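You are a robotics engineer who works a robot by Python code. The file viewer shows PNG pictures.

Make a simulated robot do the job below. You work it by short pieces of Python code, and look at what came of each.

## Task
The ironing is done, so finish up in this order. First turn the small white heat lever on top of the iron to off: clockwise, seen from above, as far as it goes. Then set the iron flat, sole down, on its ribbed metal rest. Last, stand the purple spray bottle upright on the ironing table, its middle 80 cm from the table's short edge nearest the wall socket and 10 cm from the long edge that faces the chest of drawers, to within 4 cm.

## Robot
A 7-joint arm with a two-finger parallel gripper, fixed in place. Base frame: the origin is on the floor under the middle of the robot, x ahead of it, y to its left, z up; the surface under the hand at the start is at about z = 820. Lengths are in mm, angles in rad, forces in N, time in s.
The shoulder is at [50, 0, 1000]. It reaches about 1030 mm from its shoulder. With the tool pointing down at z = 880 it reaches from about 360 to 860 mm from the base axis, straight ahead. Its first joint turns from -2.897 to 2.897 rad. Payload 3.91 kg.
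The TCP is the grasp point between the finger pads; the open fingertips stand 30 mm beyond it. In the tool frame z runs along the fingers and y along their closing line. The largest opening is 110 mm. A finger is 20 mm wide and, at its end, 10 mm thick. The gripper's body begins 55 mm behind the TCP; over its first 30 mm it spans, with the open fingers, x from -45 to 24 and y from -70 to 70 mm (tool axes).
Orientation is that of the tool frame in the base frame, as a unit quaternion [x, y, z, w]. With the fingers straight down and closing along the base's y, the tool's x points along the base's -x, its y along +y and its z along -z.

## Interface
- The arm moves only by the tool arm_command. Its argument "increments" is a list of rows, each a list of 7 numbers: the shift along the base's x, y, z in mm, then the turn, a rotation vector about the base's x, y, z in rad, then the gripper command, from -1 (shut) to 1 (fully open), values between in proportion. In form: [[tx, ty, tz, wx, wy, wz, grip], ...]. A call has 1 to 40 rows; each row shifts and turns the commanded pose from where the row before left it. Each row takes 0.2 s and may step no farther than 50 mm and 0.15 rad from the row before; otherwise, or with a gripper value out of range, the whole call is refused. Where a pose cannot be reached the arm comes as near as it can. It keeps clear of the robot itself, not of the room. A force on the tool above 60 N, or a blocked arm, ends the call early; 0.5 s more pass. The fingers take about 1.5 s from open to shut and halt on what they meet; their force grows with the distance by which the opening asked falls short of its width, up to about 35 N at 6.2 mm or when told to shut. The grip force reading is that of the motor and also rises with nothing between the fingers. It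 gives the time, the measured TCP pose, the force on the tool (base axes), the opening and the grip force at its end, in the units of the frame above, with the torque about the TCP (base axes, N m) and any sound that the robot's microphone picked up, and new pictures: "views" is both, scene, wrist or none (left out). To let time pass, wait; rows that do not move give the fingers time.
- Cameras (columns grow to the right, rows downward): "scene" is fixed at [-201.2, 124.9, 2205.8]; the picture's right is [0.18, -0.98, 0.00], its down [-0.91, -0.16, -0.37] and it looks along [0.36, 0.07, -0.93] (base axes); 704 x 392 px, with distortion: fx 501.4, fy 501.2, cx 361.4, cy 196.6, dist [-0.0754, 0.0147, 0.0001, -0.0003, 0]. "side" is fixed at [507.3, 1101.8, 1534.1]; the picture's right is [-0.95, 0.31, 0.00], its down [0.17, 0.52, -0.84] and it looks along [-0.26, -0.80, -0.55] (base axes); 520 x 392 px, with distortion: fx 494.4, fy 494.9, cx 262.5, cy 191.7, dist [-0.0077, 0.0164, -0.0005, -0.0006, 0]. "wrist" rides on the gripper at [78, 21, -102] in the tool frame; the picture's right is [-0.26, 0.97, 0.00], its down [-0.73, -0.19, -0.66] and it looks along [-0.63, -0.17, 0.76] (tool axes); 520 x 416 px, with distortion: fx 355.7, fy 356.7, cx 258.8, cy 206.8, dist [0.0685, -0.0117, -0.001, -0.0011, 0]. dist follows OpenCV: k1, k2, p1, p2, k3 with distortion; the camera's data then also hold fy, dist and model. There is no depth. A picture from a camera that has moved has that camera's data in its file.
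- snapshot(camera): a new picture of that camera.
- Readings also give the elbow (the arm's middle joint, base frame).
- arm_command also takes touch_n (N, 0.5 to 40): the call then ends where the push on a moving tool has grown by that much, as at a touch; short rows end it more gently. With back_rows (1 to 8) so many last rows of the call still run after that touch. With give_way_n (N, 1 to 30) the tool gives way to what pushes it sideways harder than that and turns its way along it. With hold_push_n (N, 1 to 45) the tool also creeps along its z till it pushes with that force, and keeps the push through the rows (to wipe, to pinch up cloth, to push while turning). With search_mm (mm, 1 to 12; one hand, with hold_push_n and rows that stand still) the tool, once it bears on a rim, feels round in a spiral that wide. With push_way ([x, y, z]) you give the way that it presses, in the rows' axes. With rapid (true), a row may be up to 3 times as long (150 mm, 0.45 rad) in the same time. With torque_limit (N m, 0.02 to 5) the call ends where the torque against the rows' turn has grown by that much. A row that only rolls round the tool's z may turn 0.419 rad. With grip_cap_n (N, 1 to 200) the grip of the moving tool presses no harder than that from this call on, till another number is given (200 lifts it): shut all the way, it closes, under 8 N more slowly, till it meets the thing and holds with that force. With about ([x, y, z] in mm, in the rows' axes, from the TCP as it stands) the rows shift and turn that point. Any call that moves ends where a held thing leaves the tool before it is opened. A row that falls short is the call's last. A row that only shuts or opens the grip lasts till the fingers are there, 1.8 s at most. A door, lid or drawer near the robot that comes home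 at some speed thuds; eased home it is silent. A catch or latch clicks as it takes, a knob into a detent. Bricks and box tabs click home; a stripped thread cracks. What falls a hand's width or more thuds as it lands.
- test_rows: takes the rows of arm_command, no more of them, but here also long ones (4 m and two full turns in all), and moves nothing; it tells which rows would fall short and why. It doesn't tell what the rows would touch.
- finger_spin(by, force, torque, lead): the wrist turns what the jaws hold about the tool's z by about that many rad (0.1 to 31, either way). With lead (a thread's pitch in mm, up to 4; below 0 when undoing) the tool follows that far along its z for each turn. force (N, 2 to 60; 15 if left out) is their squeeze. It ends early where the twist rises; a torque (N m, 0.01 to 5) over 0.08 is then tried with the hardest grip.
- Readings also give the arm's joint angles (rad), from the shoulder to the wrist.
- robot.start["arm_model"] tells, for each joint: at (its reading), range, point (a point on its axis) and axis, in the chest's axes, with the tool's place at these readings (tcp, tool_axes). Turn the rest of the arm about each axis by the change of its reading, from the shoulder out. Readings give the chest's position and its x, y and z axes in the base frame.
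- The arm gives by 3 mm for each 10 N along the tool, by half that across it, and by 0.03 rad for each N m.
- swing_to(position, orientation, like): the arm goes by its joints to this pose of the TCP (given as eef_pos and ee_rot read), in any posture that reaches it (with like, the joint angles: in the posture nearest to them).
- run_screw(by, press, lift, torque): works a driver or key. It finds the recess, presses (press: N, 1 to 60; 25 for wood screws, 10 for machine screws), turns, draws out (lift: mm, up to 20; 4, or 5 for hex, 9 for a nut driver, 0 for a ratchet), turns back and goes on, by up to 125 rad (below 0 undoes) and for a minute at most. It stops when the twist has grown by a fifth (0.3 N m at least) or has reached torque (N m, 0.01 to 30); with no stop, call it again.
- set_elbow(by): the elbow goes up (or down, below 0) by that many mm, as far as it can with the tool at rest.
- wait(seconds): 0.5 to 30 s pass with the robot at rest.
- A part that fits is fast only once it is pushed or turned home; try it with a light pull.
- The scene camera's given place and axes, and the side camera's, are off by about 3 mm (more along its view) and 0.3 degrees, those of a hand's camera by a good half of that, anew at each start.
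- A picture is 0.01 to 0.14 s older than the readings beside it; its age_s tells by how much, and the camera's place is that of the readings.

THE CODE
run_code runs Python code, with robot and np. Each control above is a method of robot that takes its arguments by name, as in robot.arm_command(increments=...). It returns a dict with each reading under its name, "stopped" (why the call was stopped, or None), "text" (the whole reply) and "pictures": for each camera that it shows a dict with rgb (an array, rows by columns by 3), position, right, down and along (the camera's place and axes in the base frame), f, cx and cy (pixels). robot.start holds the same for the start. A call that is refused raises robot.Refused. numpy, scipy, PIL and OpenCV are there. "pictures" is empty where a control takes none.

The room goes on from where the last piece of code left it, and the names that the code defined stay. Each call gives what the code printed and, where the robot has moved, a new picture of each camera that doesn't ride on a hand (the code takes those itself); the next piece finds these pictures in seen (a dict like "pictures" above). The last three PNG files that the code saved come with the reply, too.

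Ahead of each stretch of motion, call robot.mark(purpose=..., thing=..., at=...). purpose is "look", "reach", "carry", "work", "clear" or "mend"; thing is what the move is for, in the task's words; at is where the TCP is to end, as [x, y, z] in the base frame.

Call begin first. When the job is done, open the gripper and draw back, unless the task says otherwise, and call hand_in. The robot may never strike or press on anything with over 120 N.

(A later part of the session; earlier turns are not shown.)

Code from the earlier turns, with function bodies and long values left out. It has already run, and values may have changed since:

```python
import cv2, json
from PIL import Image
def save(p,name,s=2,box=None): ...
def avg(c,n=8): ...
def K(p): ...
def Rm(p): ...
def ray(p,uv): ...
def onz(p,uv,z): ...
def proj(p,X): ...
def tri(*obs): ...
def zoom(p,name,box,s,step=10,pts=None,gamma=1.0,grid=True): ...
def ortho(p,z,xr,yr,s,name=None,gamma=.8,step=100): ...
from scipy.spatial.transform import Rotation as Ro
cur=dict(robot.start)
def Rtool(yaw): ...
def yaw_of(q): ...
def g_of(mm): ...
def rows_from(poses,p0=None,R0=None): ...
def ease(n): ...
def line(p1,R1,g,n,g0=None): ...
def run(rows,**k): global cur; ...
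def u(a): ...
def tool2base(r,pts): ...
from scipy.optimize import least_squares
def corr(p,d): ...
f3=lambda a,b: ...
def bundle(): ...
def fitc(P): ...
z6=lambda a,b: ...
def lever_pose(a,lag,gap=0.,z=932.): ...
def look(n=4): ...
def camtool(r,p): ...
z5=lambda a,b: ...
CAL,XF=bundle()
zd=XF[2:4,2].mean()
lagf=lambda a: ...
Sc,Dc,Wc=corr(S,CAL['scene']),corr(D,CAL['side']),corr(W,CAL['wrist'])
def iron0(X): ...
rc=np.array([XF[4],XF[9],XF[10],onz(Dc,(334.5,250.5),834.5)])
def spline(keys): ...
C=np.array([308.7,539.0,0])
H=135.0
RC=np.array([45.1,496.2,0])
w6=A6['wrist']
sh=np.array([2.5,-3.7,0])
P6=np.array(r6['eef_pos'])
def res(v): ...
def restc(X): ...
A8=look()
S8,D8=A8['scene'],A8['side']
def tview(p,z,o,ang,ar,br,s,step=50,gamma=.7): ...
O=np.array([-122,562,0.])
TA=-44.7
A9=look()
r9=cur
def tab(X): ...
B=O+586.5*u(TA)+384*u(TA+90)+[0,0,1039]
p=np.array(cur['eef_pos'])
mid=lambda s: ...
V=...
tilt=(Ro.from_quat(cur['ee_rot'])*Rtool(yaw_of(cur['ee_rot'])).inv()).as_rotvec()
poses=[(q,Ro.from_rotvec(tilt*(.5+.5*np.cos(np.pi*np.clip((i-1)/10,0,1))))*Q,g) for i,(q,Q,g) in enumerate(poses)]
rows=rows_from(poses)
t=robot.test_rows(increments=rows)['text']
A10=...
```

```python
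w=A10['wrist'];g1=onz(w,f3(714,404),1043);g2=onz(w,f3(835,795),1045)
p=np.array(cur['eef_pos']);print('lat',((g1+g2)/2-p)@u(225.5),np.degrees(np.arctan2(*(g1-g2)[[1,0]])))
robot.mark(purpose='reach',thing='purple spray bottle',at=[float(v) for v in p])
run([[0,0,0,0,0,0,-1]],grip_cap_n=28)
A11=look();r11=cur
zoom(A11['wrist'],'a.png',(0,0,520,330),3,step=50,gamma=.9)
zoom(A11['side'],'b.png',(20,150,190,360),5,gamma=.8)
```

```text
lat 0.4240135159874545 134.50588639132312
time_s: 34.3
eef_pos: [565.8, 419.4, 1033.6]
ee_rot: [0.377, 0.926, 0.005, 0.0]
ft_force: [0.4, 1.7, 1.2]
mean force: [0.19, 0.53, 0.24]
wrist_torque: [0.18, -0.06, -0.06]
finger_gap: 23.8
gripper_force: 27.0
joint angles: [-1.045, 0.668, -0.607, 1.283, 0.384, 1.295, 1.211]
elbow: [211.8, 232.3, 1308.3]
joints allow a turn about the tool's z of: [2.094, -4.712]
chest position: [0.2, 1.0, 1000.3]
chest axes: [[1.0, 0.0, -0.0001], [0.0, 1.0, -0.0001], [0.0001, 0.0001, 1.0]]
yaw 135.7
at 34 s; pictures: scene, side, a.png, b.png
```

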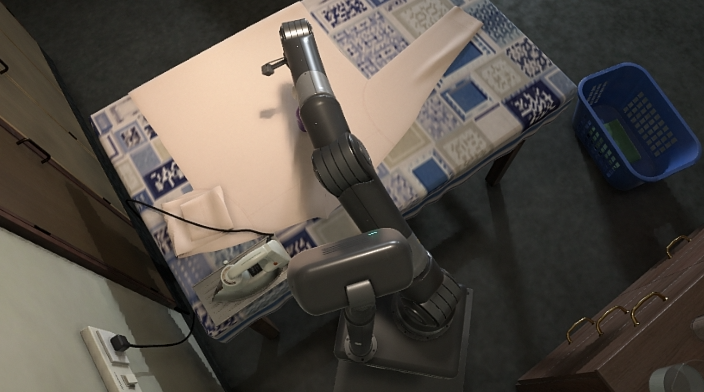

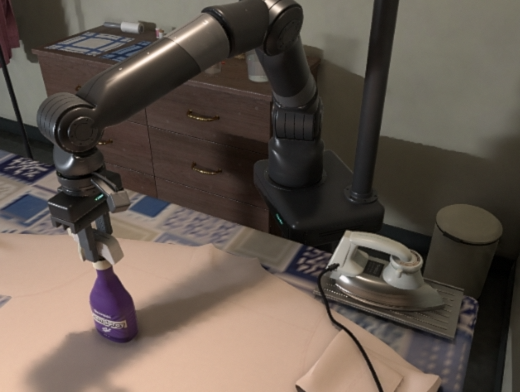

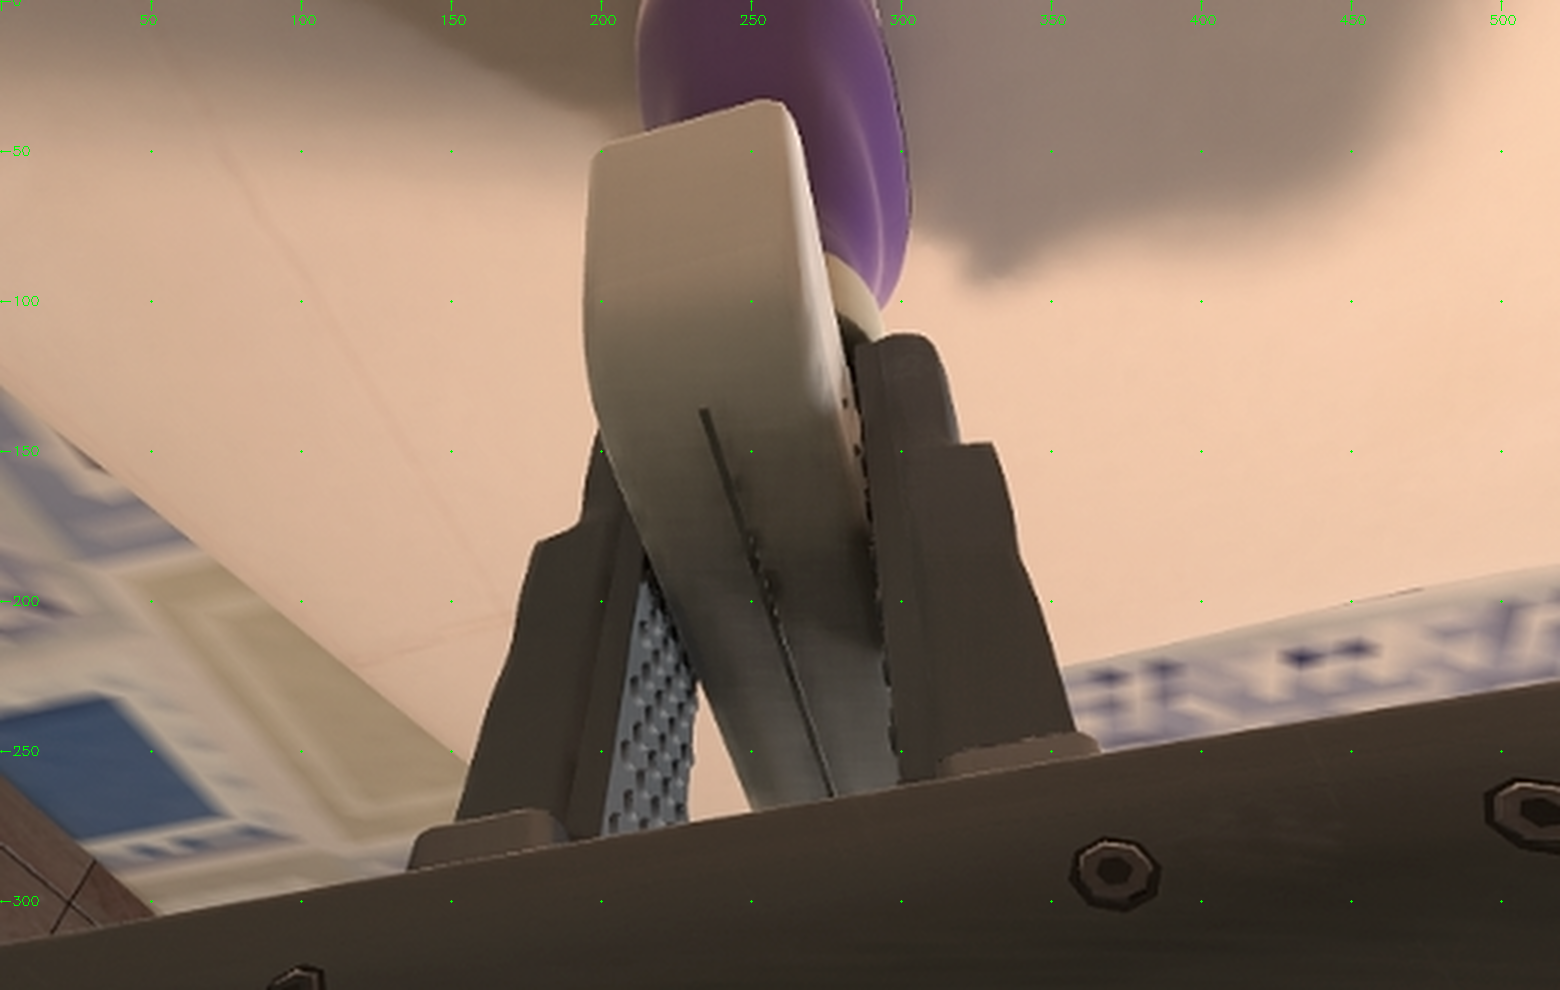

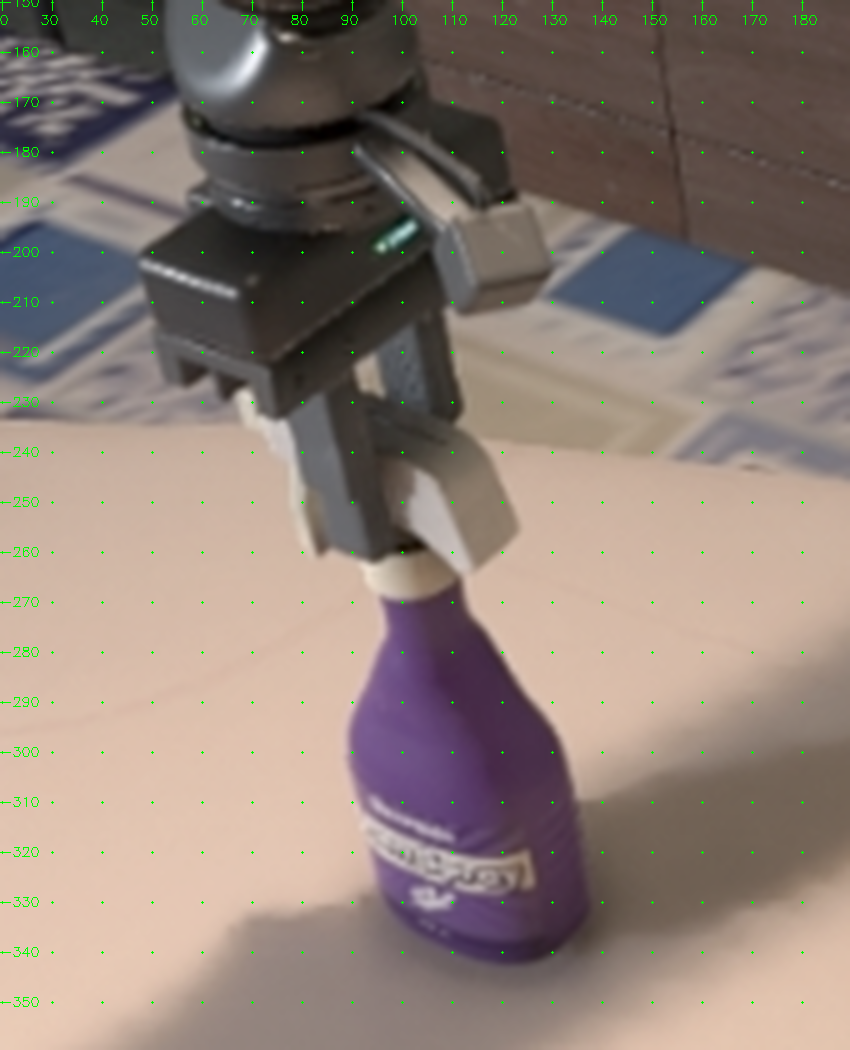

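```python
TB=O+798*u(TA)+94*u(TA+90)+[0,-1.5,0];print(TB)
p=np.array([565.5,420.2,1033]);cur=dict(cur);cur['eef_pos']=p;mid=lambda s:(p+(TB-p)*s)[:2]
poses,V=spline([(2,*p[:2],1048,135.6,0),(5,*mid(.07),1080,135.5,0),(10,*mid(.5),1095,135.4,0),(15,*mid(.93),1078,135.3,0),(19,*TB[:2],1047,135.3,0)])
rows=rows_from(poses,R0=Rtool(135.7));print(max(np.linalg.norm(r[:3]) for r in rows));t=robot.test_rows(increments=rows+[[0,0,-20,0,0,0,-1]])['text'];print(t)
if t.startswith('every'):
    robot.mark(purpose='carry',thing='purple spray bottle',at=[float(TB[0]),float(TB[1]),1032.])
    run(rows)
    A12=look();r12=cur
    zoom(A12['wrist'],'a.png',(0,0,520,330),3,step=50,gamma=.9,pts=[O+a*u(TA)+[0,0,820] for a in range(600,1400,50)])
    zoom(A12['side'],'b.png',(70,60,240,270),5,gamma=.8,pts=[TB+[0,0,820]])
```

```text
[511.337  66.006   0.   ]
37.516663264122656
every row is in reach
time_s: 38.4
eef_pos: [512.8, 67.8, 1047.0]
ee_rot: [0.38, 0.925, 0.002, -0.001]
ft_force: [0.6, -0.1, -5.3]
wrist_torque: [-0.01, -0.04, 0.03]
finger_gap: 23.8
gripper_force: 26.7
joint angles: [-0.867, 0.194, -0.81, 1.934, 0.162, 1.08, 0.77]
elbow: [141.7, 64.6, 1409.7]
joints allow a turn about the tool's z of: [3.142, -3.84]
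chest position: [0.3, 1.0, 1000.3]
chest axes: [[1.0, 0.0, -0.0002], [0.0, 1.0, -0.0001], [0.0002, 0.0001, 1.0]]
yaw 135.33
at 38 s; pictures: scene, side, a.png, b.png
```

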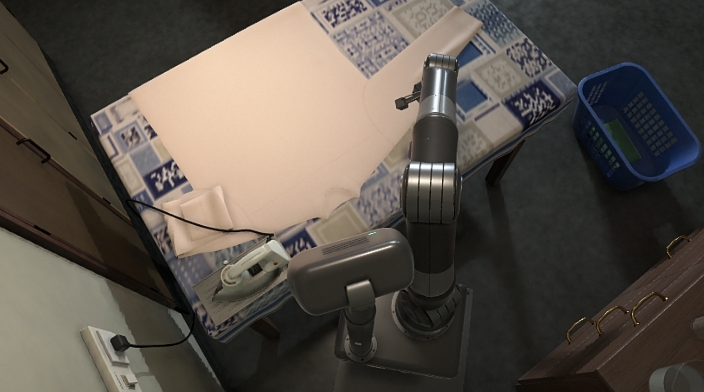

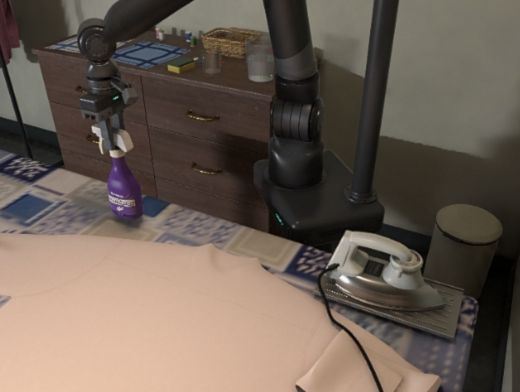

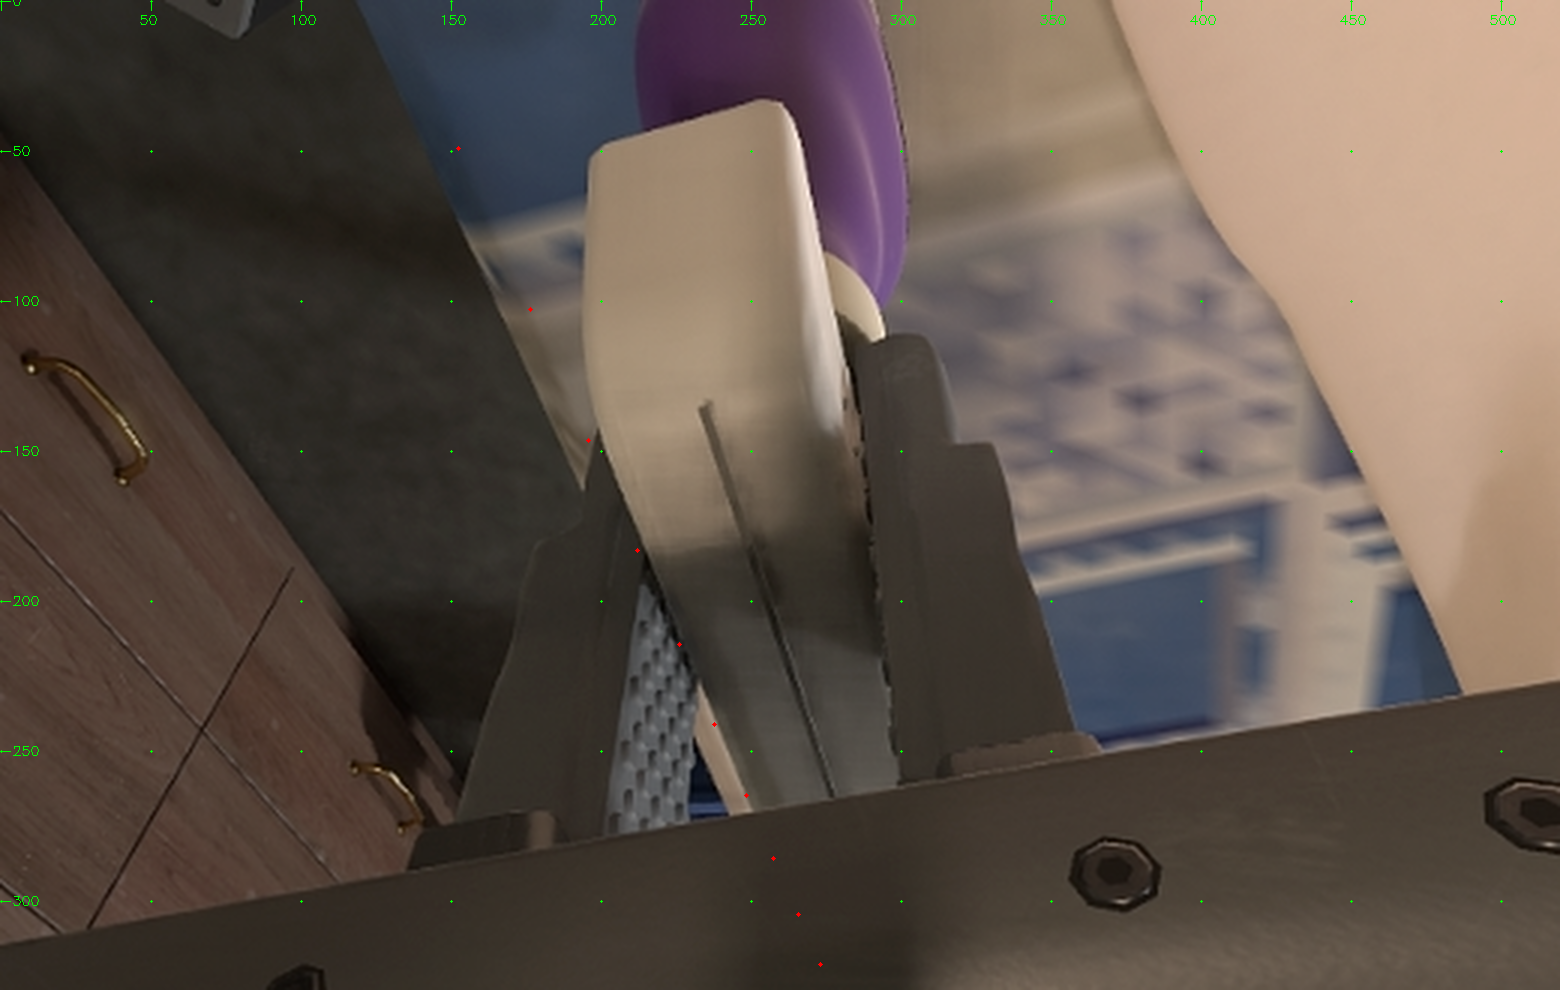

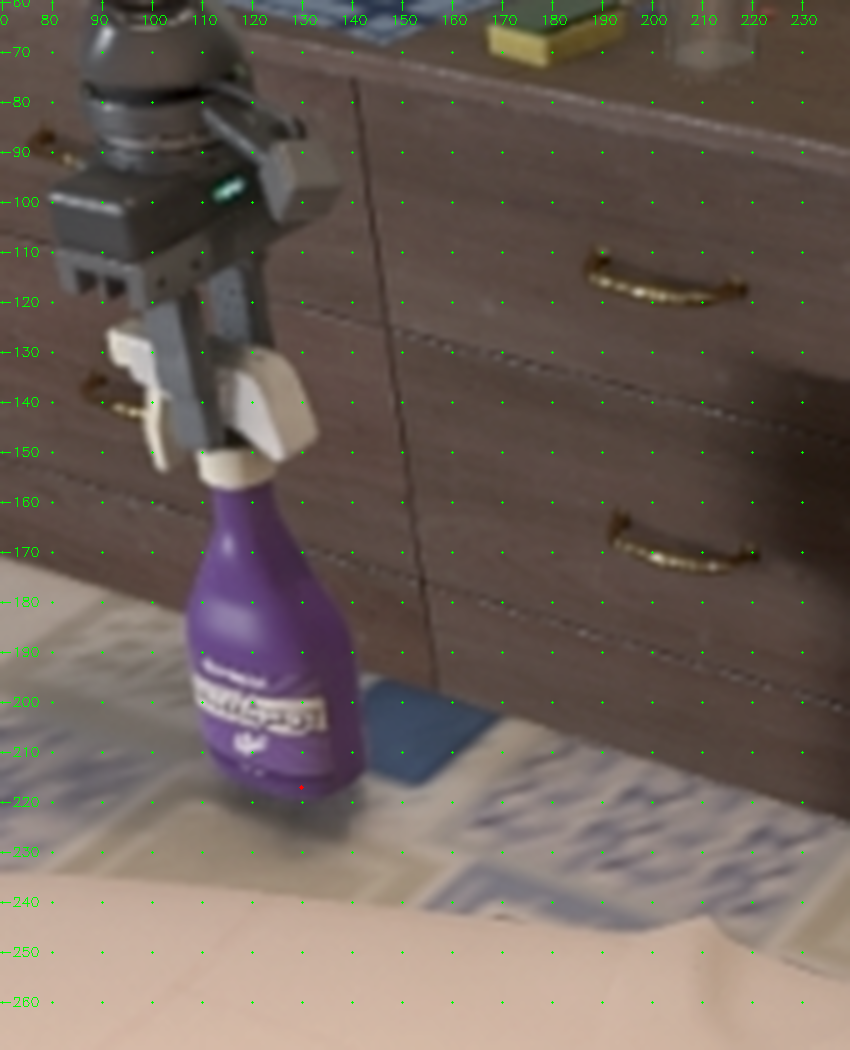

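```python
w=A12['wrist'];print([tab(onz(w,f3(*q),818)) for q in[(358,2),(470,245),(580,482)]],tab(cur['eef_pos']))
d=-4*u(TA+90)
rows=[[d[0]*f,d[1]*f,-a,0,0,0,-1] for a,f in zip([2.5,3.5,3,2.5,2,1.5,1.5,1.5,1.5,1.5,1.5],[.3,.4,.3]+[0]*8)]
robot.mark(purpose='carry',thing='purple spray bottle',at=[float(512.8+d[0]),float(67.8+d[1]),1032.])
run(rows,touch_n=4)
A13=look();r13=cur
zoom(A13['wrist'],'a.png',(0,0,520,330),3,step=50,gamma=.9)
zoom(A13['side'],'b.png',(70,60,240,270),5,gamma=.8,pts=[TB+d+[0,0,820]])
```

```text
[array([760.792,  -9.328, 818.   ]), array([826.991,  -9.929, 818.   ]), array([916.626, -10.182, 818.   ])] [ 798.833   95.238 1047.   ]
time_s: 40.9
eef_pos: [509.5, 64.5, 1032.1]
ee_rot: [0.38, 0.925, 0.003, -0.002]
ft_force: [-0.7, -0.7, -5.7]
wrist_torque: [-0.01, -0.01, 0.02]
finger_gap: 23.8
gripper_force: 26.6
joint angles: [-0.855, 0.202, -0.803, 1.965, 0.176, 1.042, 0.752]
elbow: [145.2, 67.8, 1406.0]
joints allow a turn about the tool's z of: [3.142, -3.84]
chest position: [0.3, 1.0, 1000.3]
chest axes: [[1.0, 0.0, -0.0001], [0.0, 1.0, -0.0001], [0.0001, 0.0001, 1.0]]
stopped in row 10: the force on the tool changed by as much as was asked; the commanded pose now lies on the row's line, as far along as the tool got
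yaw 135.33
at 41 s; pictures: scene, side, a.png, b.png
```

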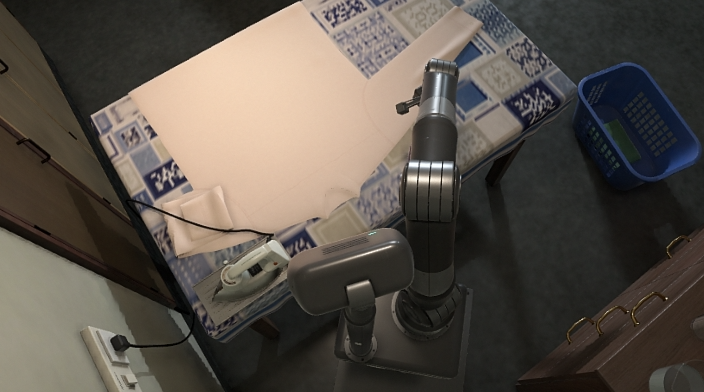

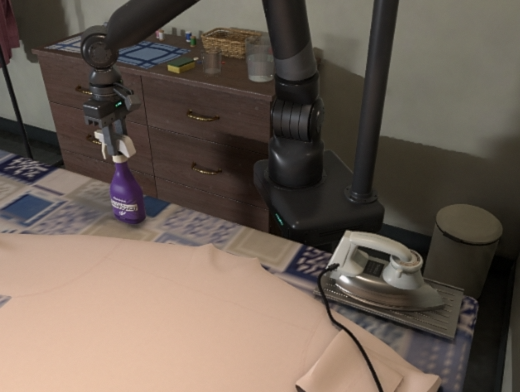

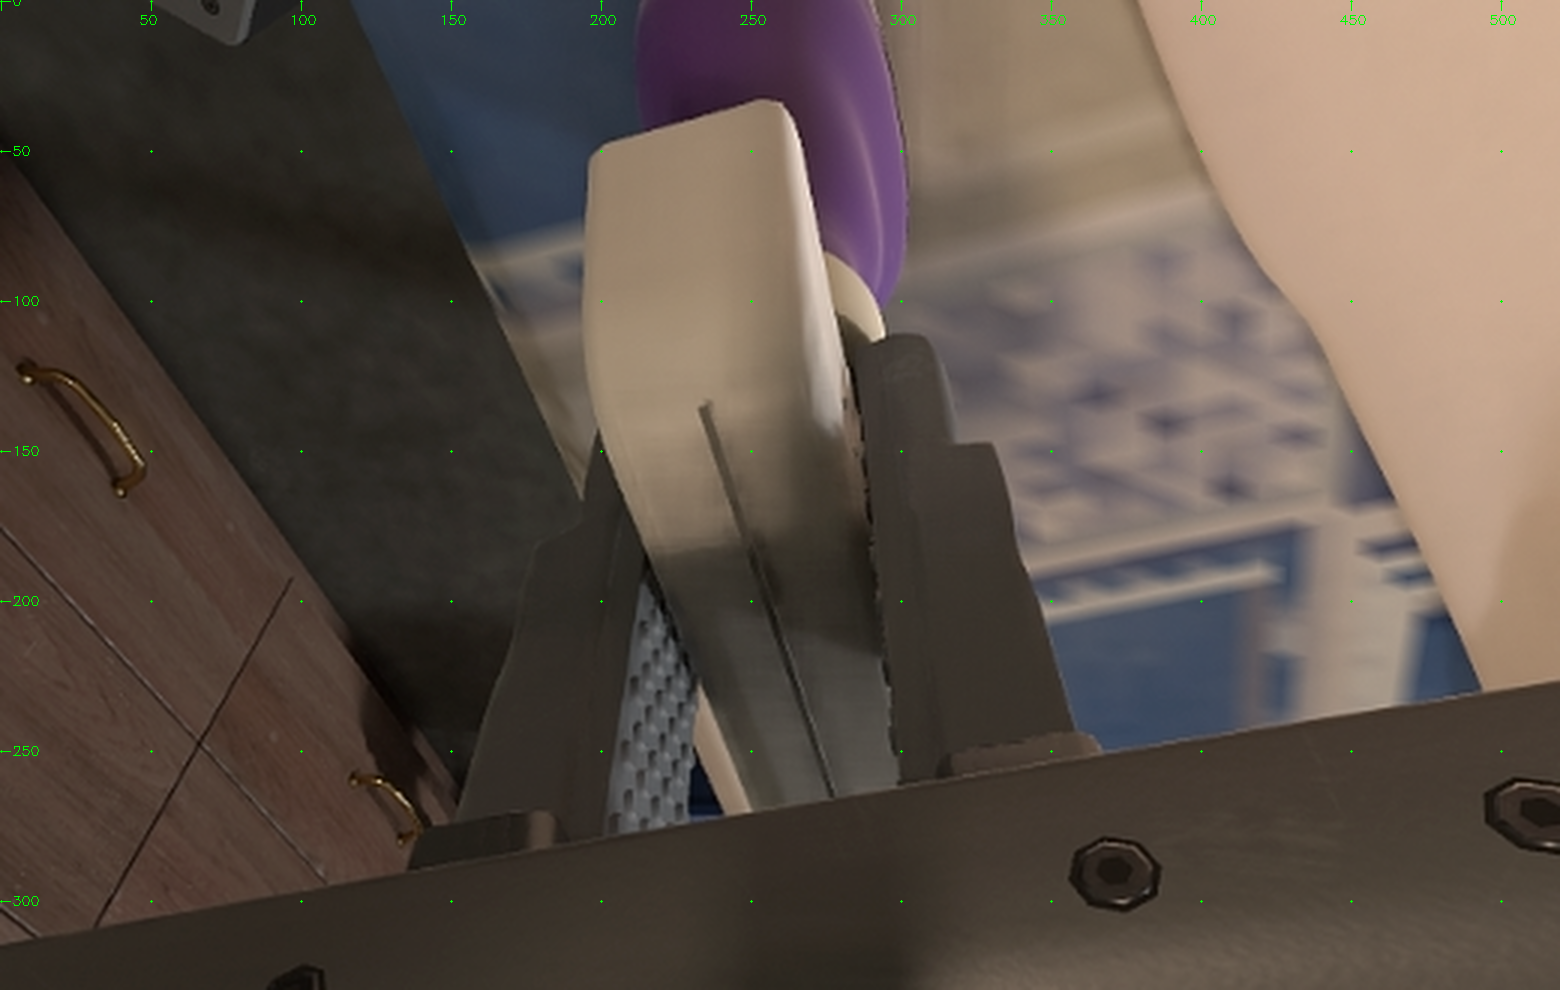

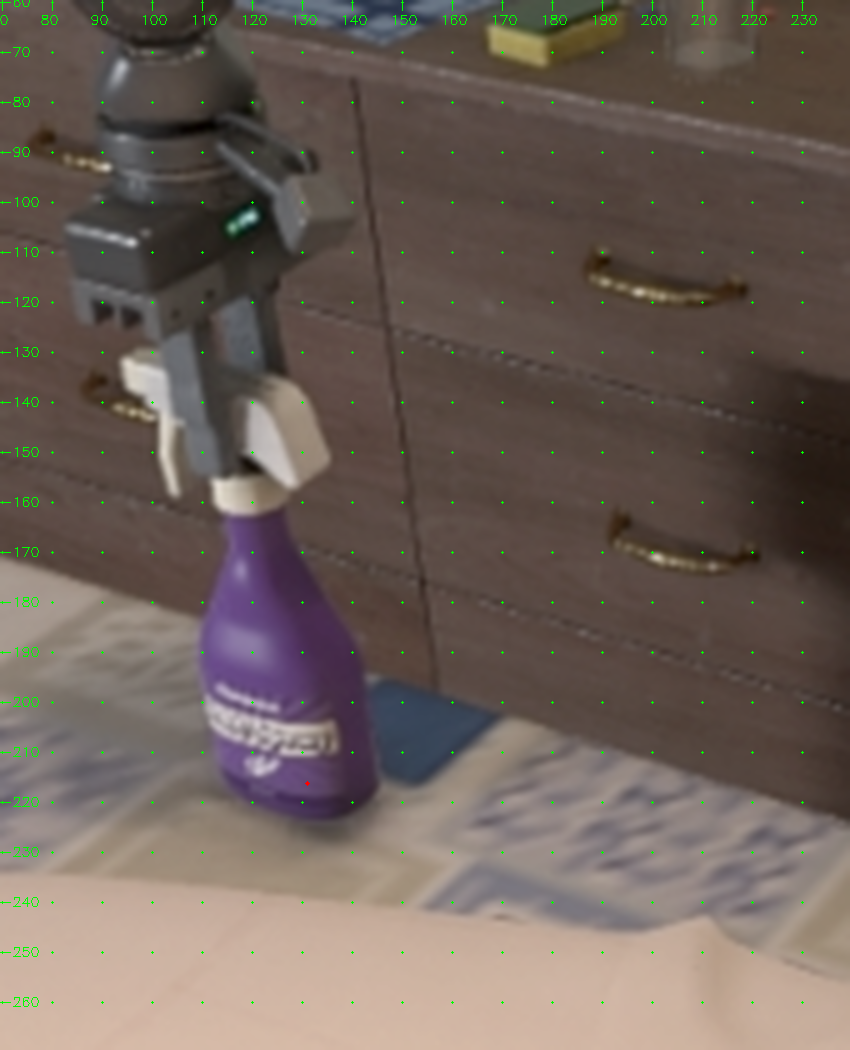

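```python
p=np.array(cur['eef_pos'])
robot.mark(purpose='carry',thing='purple spray bottle',at=[float(p[0]),float(p[1]),float(p[2]-2.5)])
run([[0,0,-1.5,0,0,0,-1],[0,0,-1.0,0,0,0,-1]])
if cur['ft_force'][2]>-3.5:
    p=np.array(cur['eef_pos']);E=np.array([p[0]-55,p[1]+125,1160])
    robot.mark(purpose='clear',thing='purple spray bottle',at=[float(v) for v in E])
    poses,V=spline([(2,*p[:2],1050,135.3,80),(6,*p[:2],1115,135.3,110),(9,p[0]-20,p[1]+45,1150,135.3,110),(14,*E,135.3,110)])
    run([[0,0,0,0,0,0,g_of(70)]]+rows_from(poses))
A14=look();r14=cur
Image.fromarray(tview(A14['scene'],820,O,TA,(-100,1450),(-100,700),1.1)).save('a.png')
Image.fromarray(tview(A14['side'],820,O,TA,(-100,1450),(-200,600),1.1)).save('b.png')
zoom(A14['side'],'c.png',(70,100,500,380),4,gamma=.75,grid=False)
```

```text
time_s: 41.3
eef_pos: [509.1, 64.3, 1032.2]
ee_rot: [0.379, 0.925, 0.004, 0.0]
ft_force: [1.5, -1.4, 0.9]
wrist_torque: [0.0, -0.03, 0.01]
finger_gap: 23.8
gripper_force: 27.2
joint angles: [-0.855, 0.199, -0.803, 1.969, 0.175, 1.037, 0.754]
elbow: [143.1, 64.0, 1405.7]
joints allow a turn about the tool's z of: [3.142, -3.84]
chest position: [0.2, 0.9, 1000.3]
chest axes: [[1.0, 0.0, 0.0], [0.0, 1.0, 0.0], [0.0, 0.0, 1.0]]
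yaw 135.44
time_s: 46.1
eef_pos: [453.9, 190.1, 1158.8]
ee_rot: [0.381, 0.925, 0.0, 0.002]
ft_force: [-1.1, 0.7, 0.2]
wrist_torque: [0.0, -0.01, -0.01]
finger_gap: 110.1
gripper_force: 0.2
joint angles: [-1.047, 0.024, -0.618, 1.789, 0.014, 1.332, 1.208]
elbow: [91.2, 22.3, 1417.7]
joints allow a turn about the tool's z of: [1.745, -4.189]
chest position: [0.2, 1.0, 1000.3]
chest axes: [[1.0, 0.0, 0.0], [0.0, 1.0, -0.0001], [0.0, 0.0001, 1.0]]
yaw 135.23
at 46 s; pictures: scene, side, a.png, b.png, c.png
```

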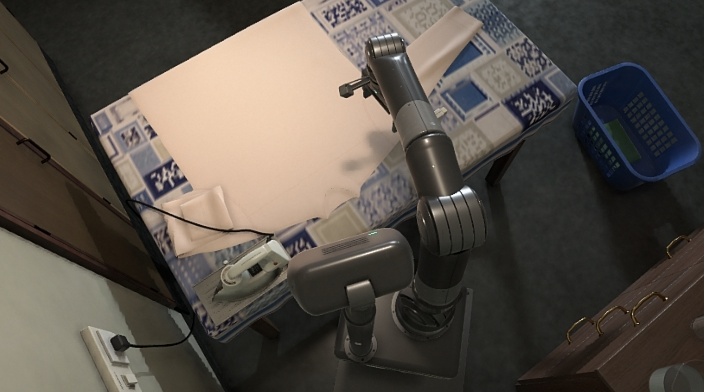

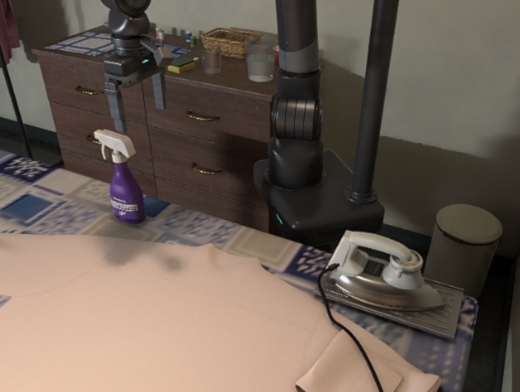

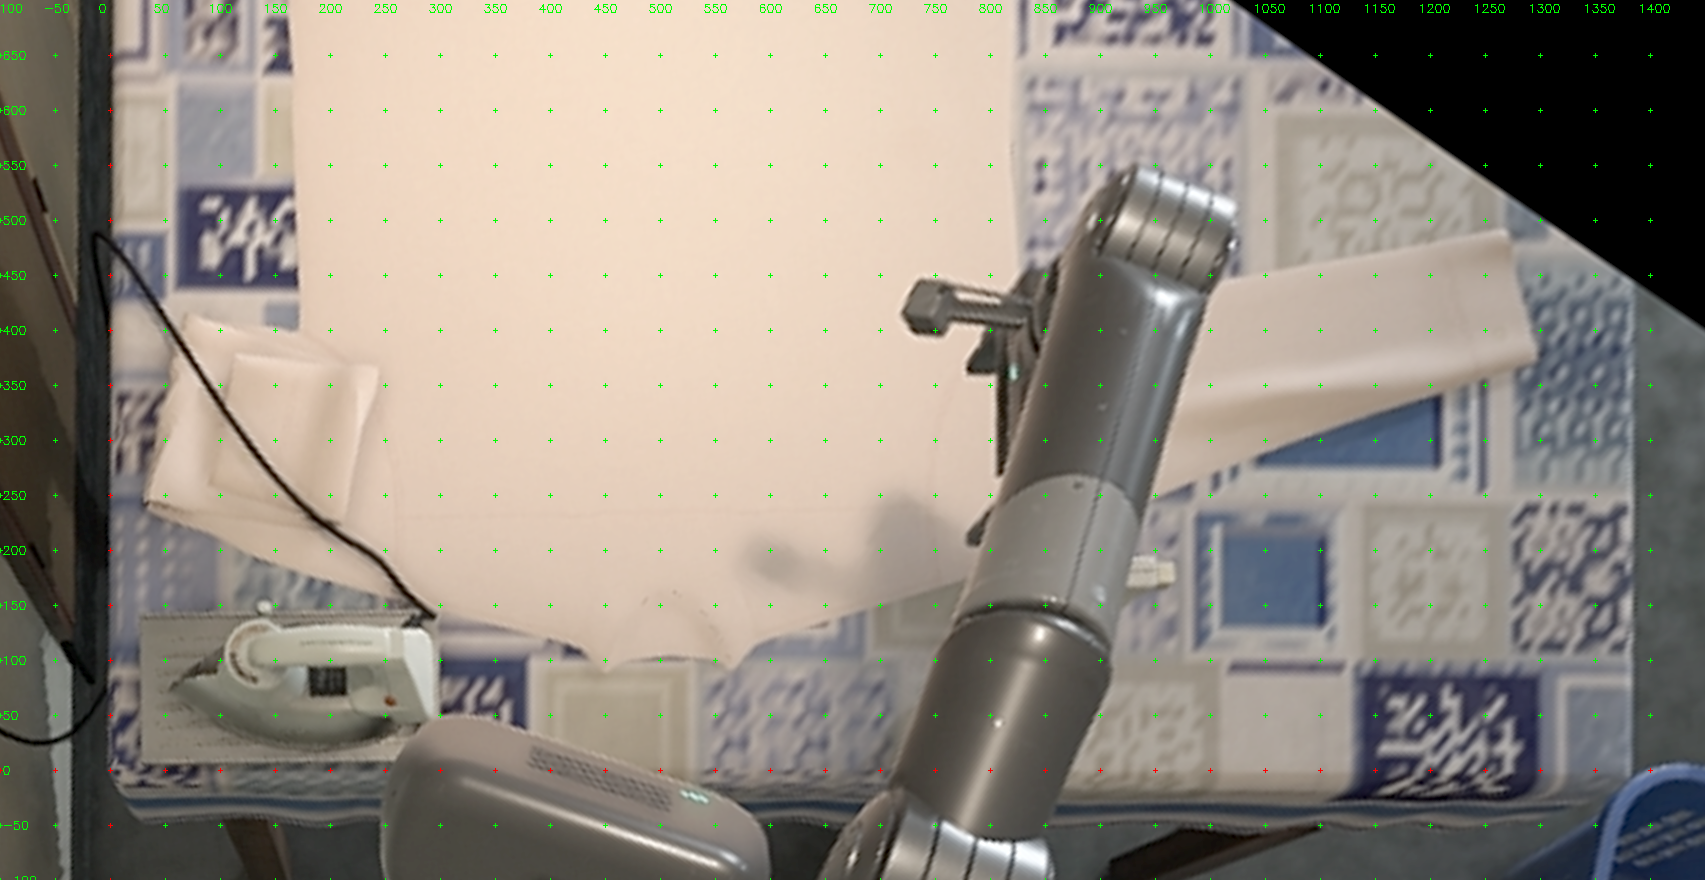

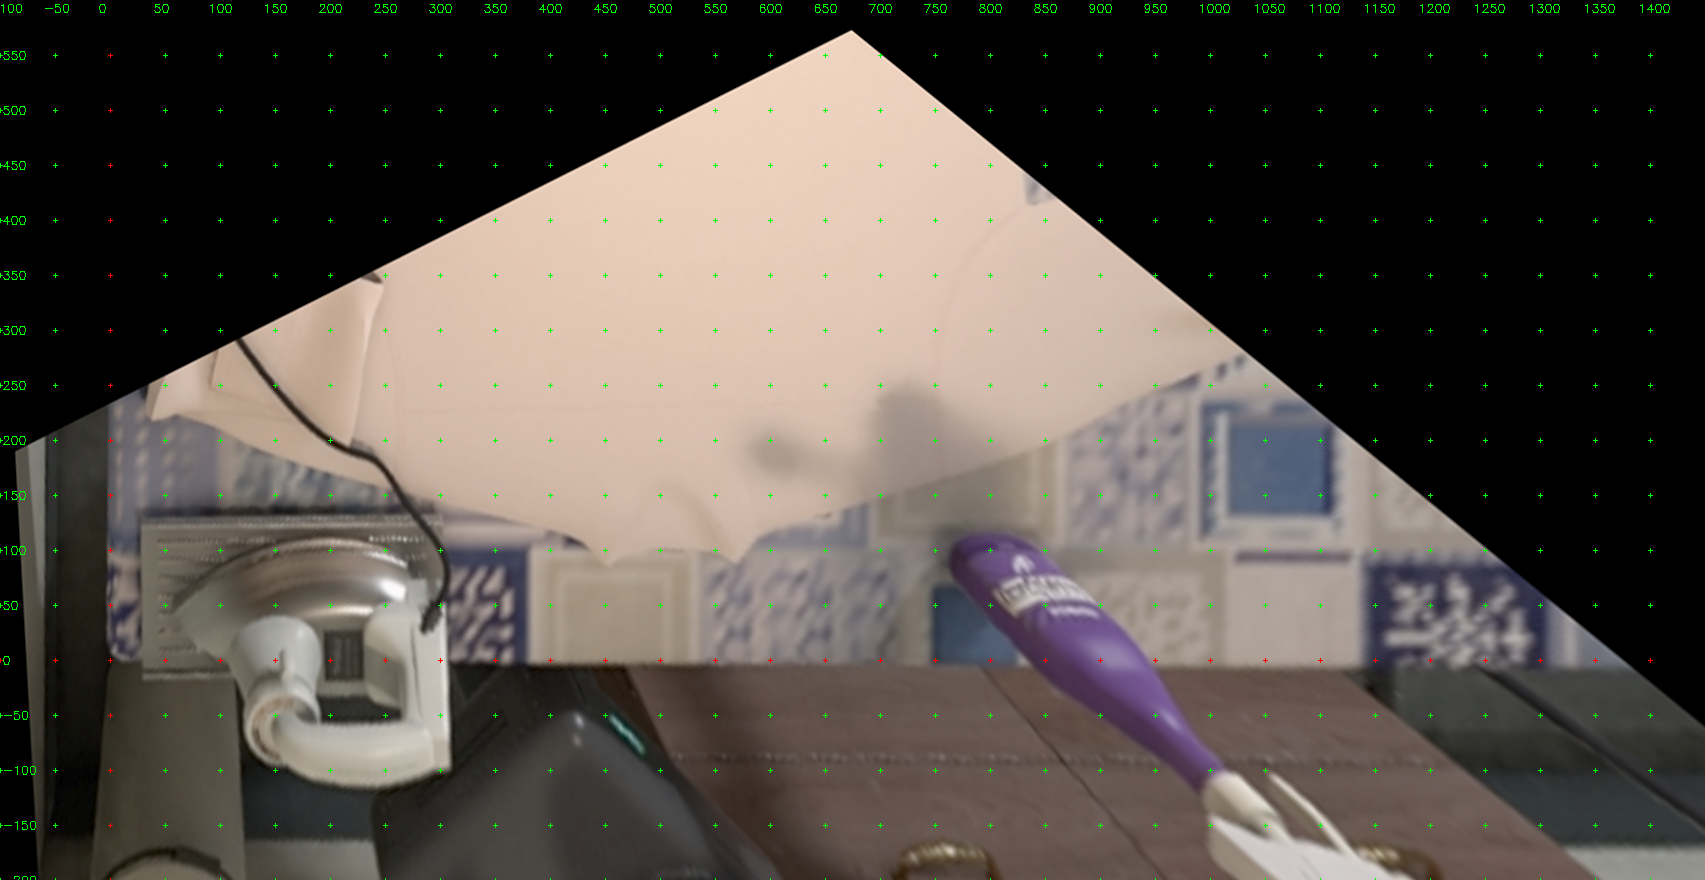

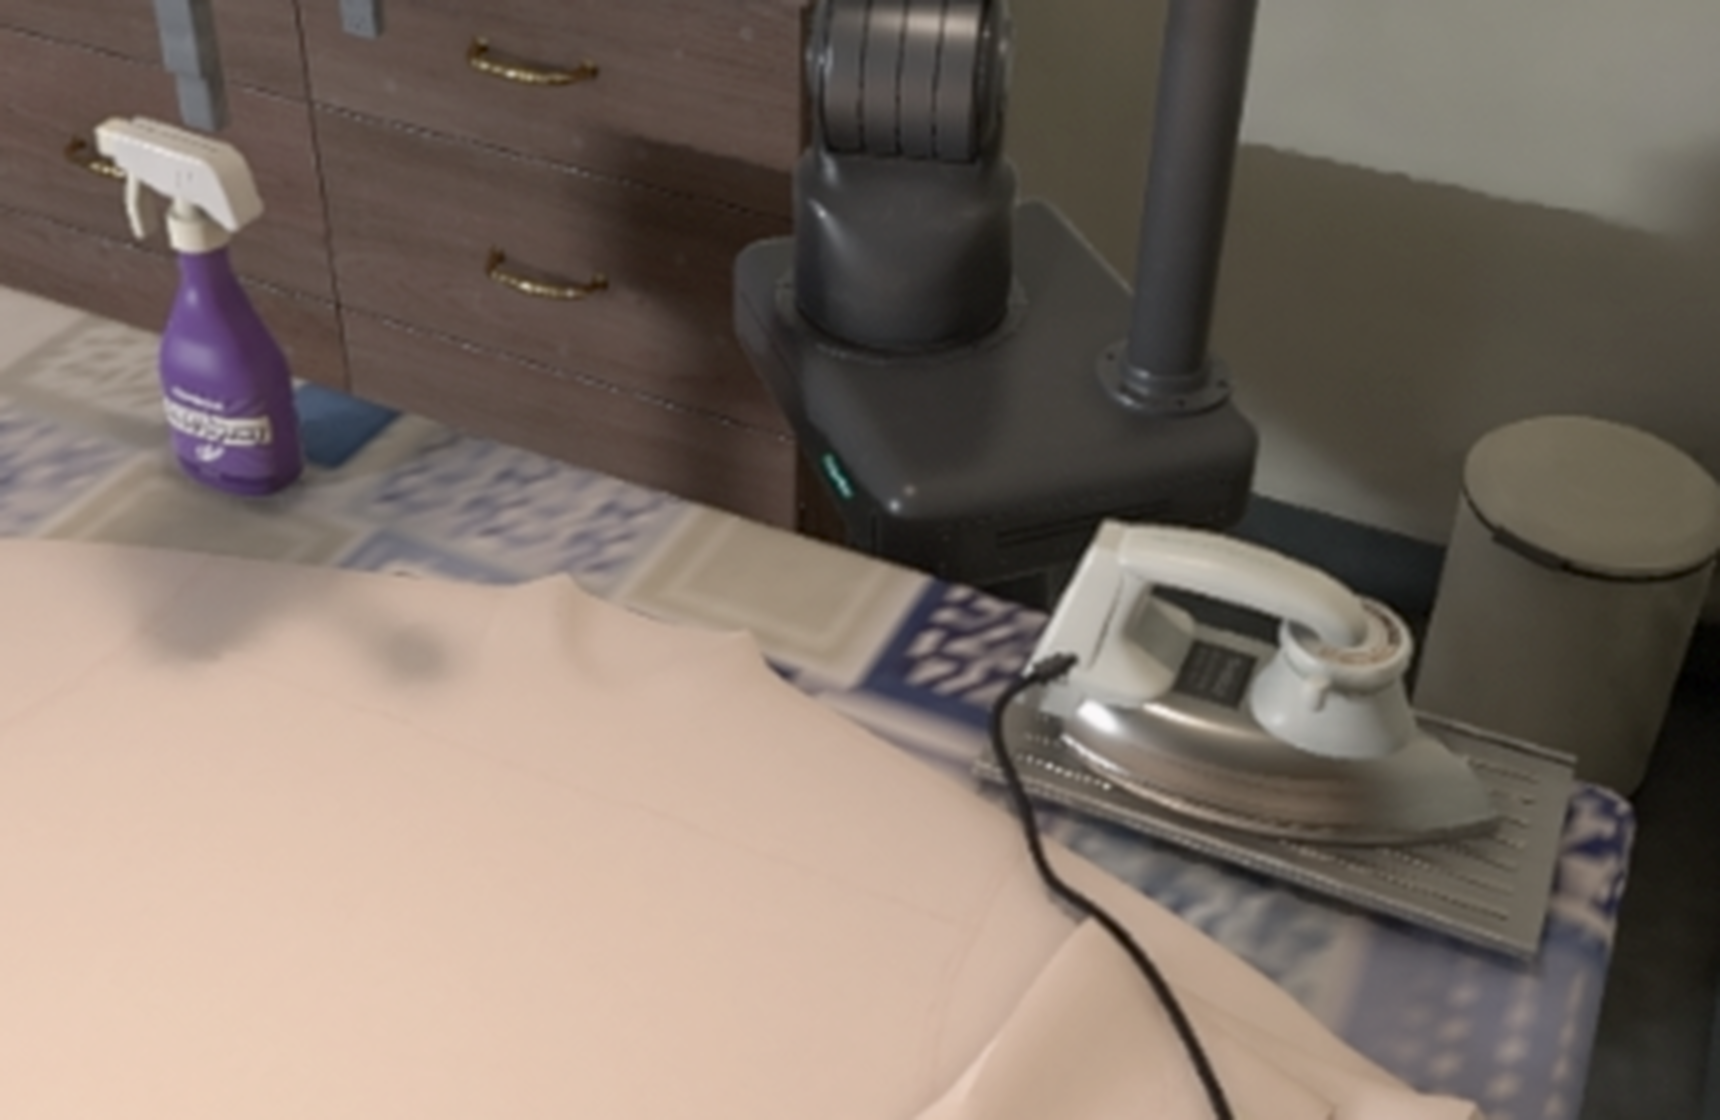

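```python
w9,d9,s9=A9['wrist'],A14['side'],A14['scene']
obs=[(onz(w6,f3(762,542),940.3),w9,f3(754,520)),
(onz(w6,f3(447,185),zd),w9,f3(475,188)),(onz(w6,f3(497,174),zd),w9,f3(521,178)),
(onz(w6,f3(895,157),zd),w9,f3(894,162)),(onz(w6,f3(840,152),zd),w9,f3(841,157)),
(XF[8]+sh,d9,(444,302)),(XF[8]+sh,s9,(211.5,301)),
(onz(Dc,(202.7,333),827)+sh,d9,(334.5,283.5)),(XF[5]+sh,s9,(261.7,269.7)),(XF[7]+sh,s9,(274.8,263.2)),
(onz(Dc,(229.3,320.8),866)+sh,d9,(362.3,271.5)),(onz(Dc,(245,327.2),866)+sh,d9,(379,276.5))]
so=least_squares(res,np.r_[r9['eef_pos'],0,0,0],x_scale='jac');v=so.x;print(v,np.abs(so.fun).max())
print('roll,pitch,yaw deg',np.degrees([v[3:]@u(H),v[3:]@u(H+90),v[5]]));Ri=Ro.from_rotvec(v[3:])
for s_,l in [(87,0),(-45,57),(-45,-57),(-120,40),(-120,-40)]: print(restc(Ri.apply(C+s_*u(H)+l*u(H+90)+[0,0,821]-P6)+v[:3]))
nz=tri((s9,tuple(proj(s9,O+958*u(TA)+181*u(TA+90)+[0,0,820])[0])),(d9,(97.5,130.7)));print('nozzle',nz,tab(nz[0]),'-> neck a',tab(nz[0])[0]-51.3)
```

```text
[ 60.696 480.718 945.441  -0.035   0.005   0.004] 4.462328045802735
roll,pitch,yaw deg [1.626 1.245 0.222]
[108.296   0.603 828.902]
[-22.869  59.327 833.383]
[-24.453 -54.616 830.144]
[-98.081  43.331 834.526]
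[-99.192 -36.629 832.252]
nozzle (array([ 545.827,   33.789, 1043.164]), [2.2, 2.2]) [ 846.232   94.294 1043.164] -> neck a 794.9323251003333
at 46 s; pictures: none, as the robot has not moved
```

```python
Image.fromarray(tview(w9,835,RC,46,(-100,100),(-160,20),6,step=10,gamma=.6)).save('a.png')
a=tview(s9,835,RC,46,(-100,100),(-160,160),3.5,step=20,gamma=.6);b=tview(d9,835,RC,46,(-100,100),(-160,160),3.5,step=20,gamma=.6)
Image.fromarray(np.hstack([a,b])).save('b.png')
obs=obs[5:]+[(XF[1]+sh,s9,(240.7,264.5)),(XF[6]+sh,s9,(260.5,251.5)),(XF[2]+sh,s9,(224,279.5)),(XF[3]+sh,s9,(235,282))]
so=least_squares(res,np.r_[r9['eef_pos'],0,0,0],x_scale='jac');v=so.x;print(v,np.abs(so.fun).max())
print('fixed cams only: roll,pitch,yaw deg',np.degrees([v[3:]@u(H),v[3:]@u(H+90),v[5]]))
```

```text
[ 60.8   477.416 948.329  -0.003   0.007   0.033] 1.0123950990835056
fixed cams only: roll,pitch,yaw deg [ 0.405 -0.13   1.879]
at 46 s; pictures: a.png, b.png
```

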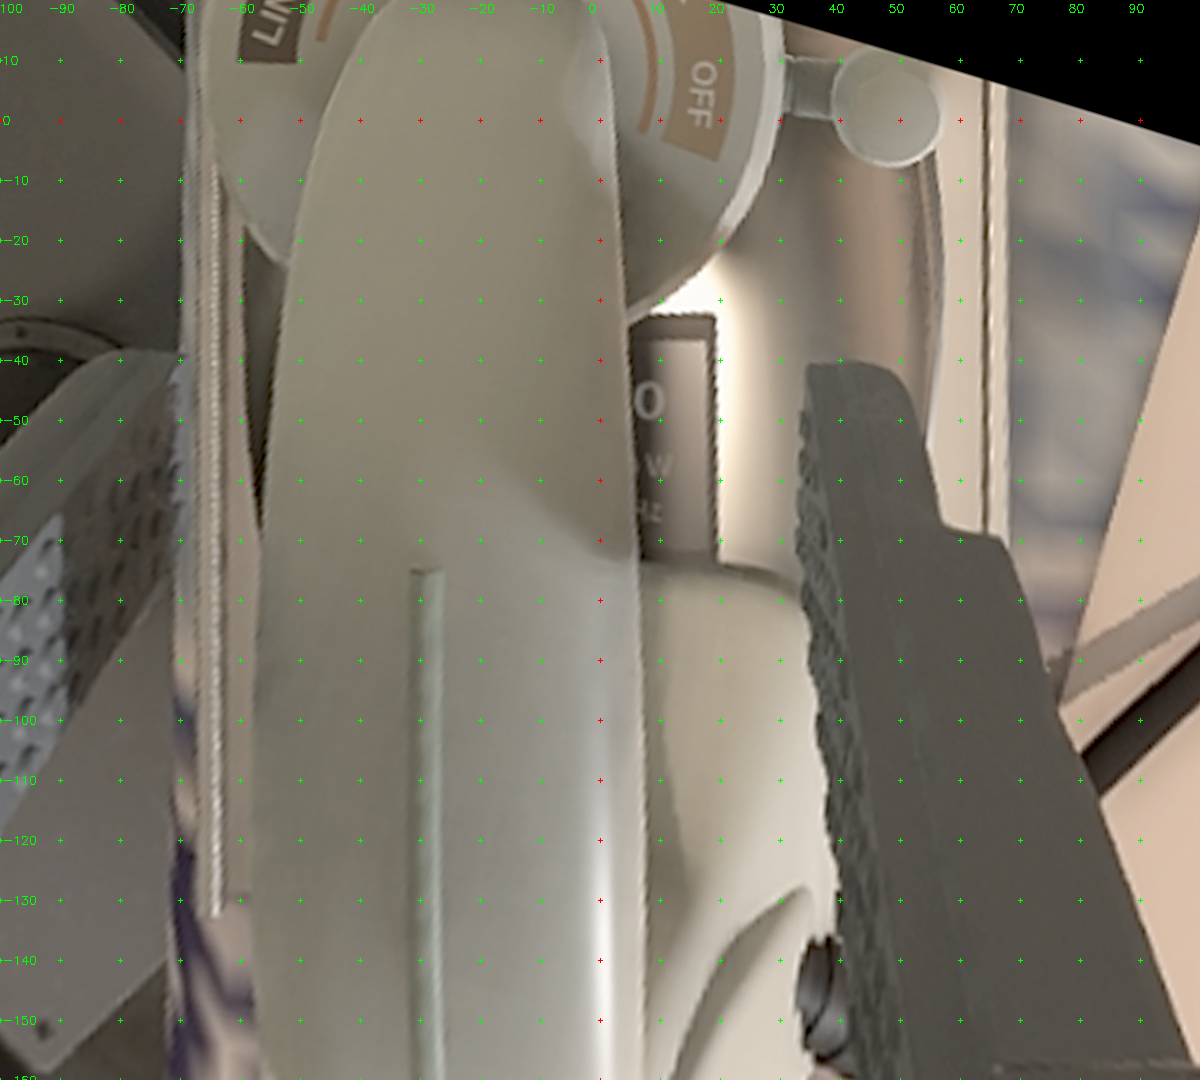

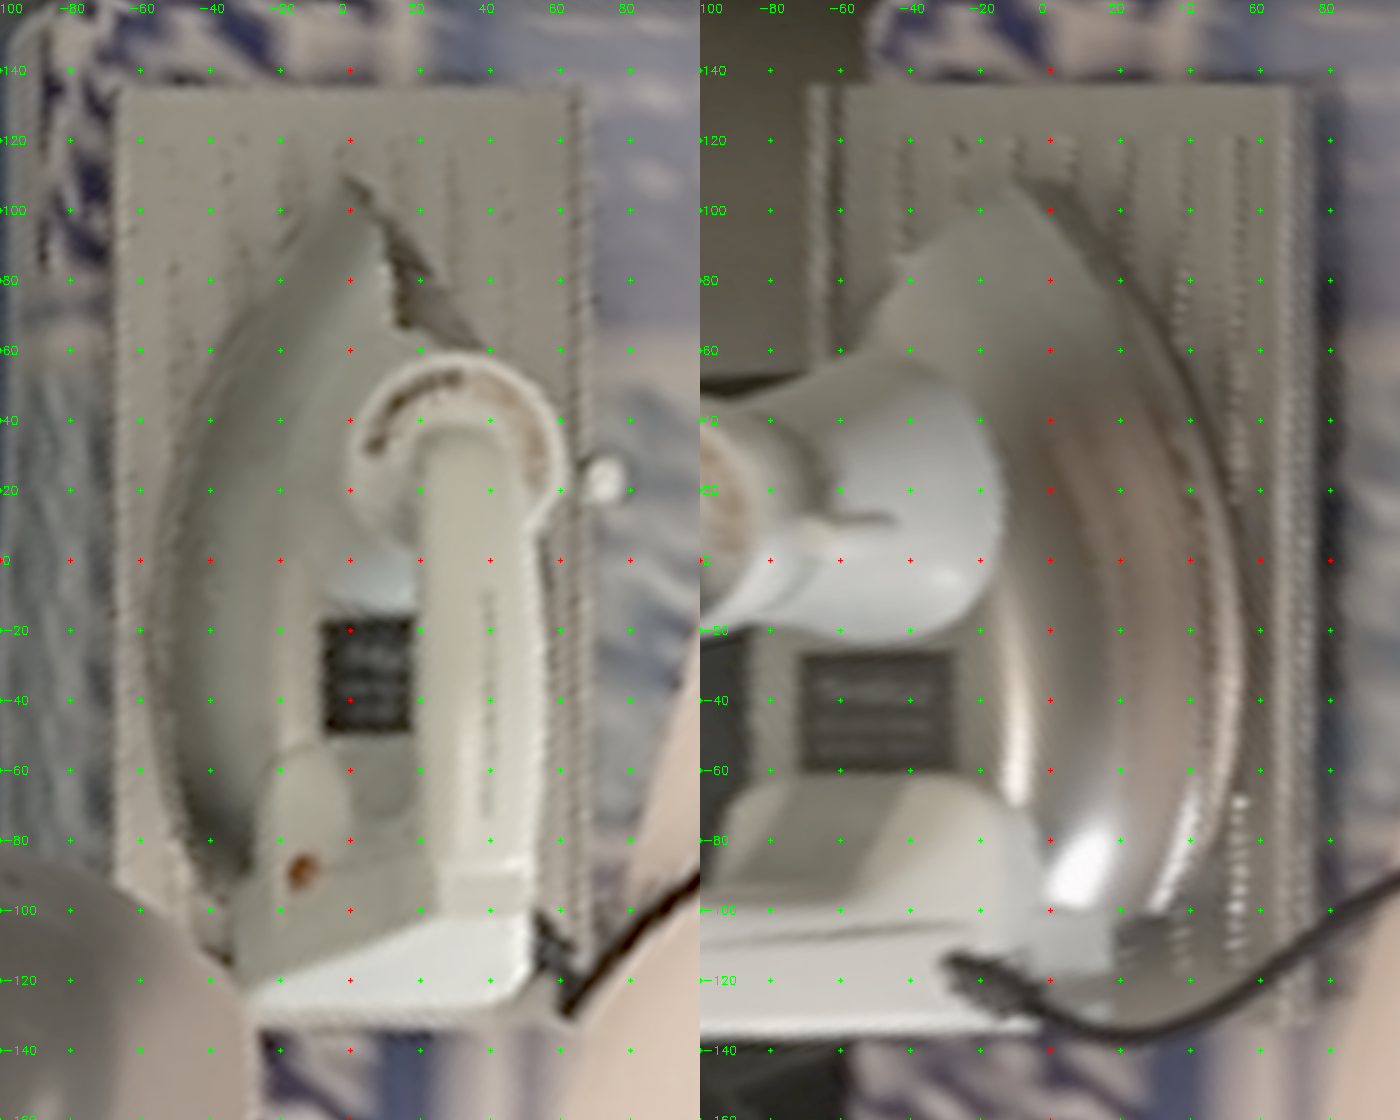

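Request:
hand_in()

```text
Handed in.
```

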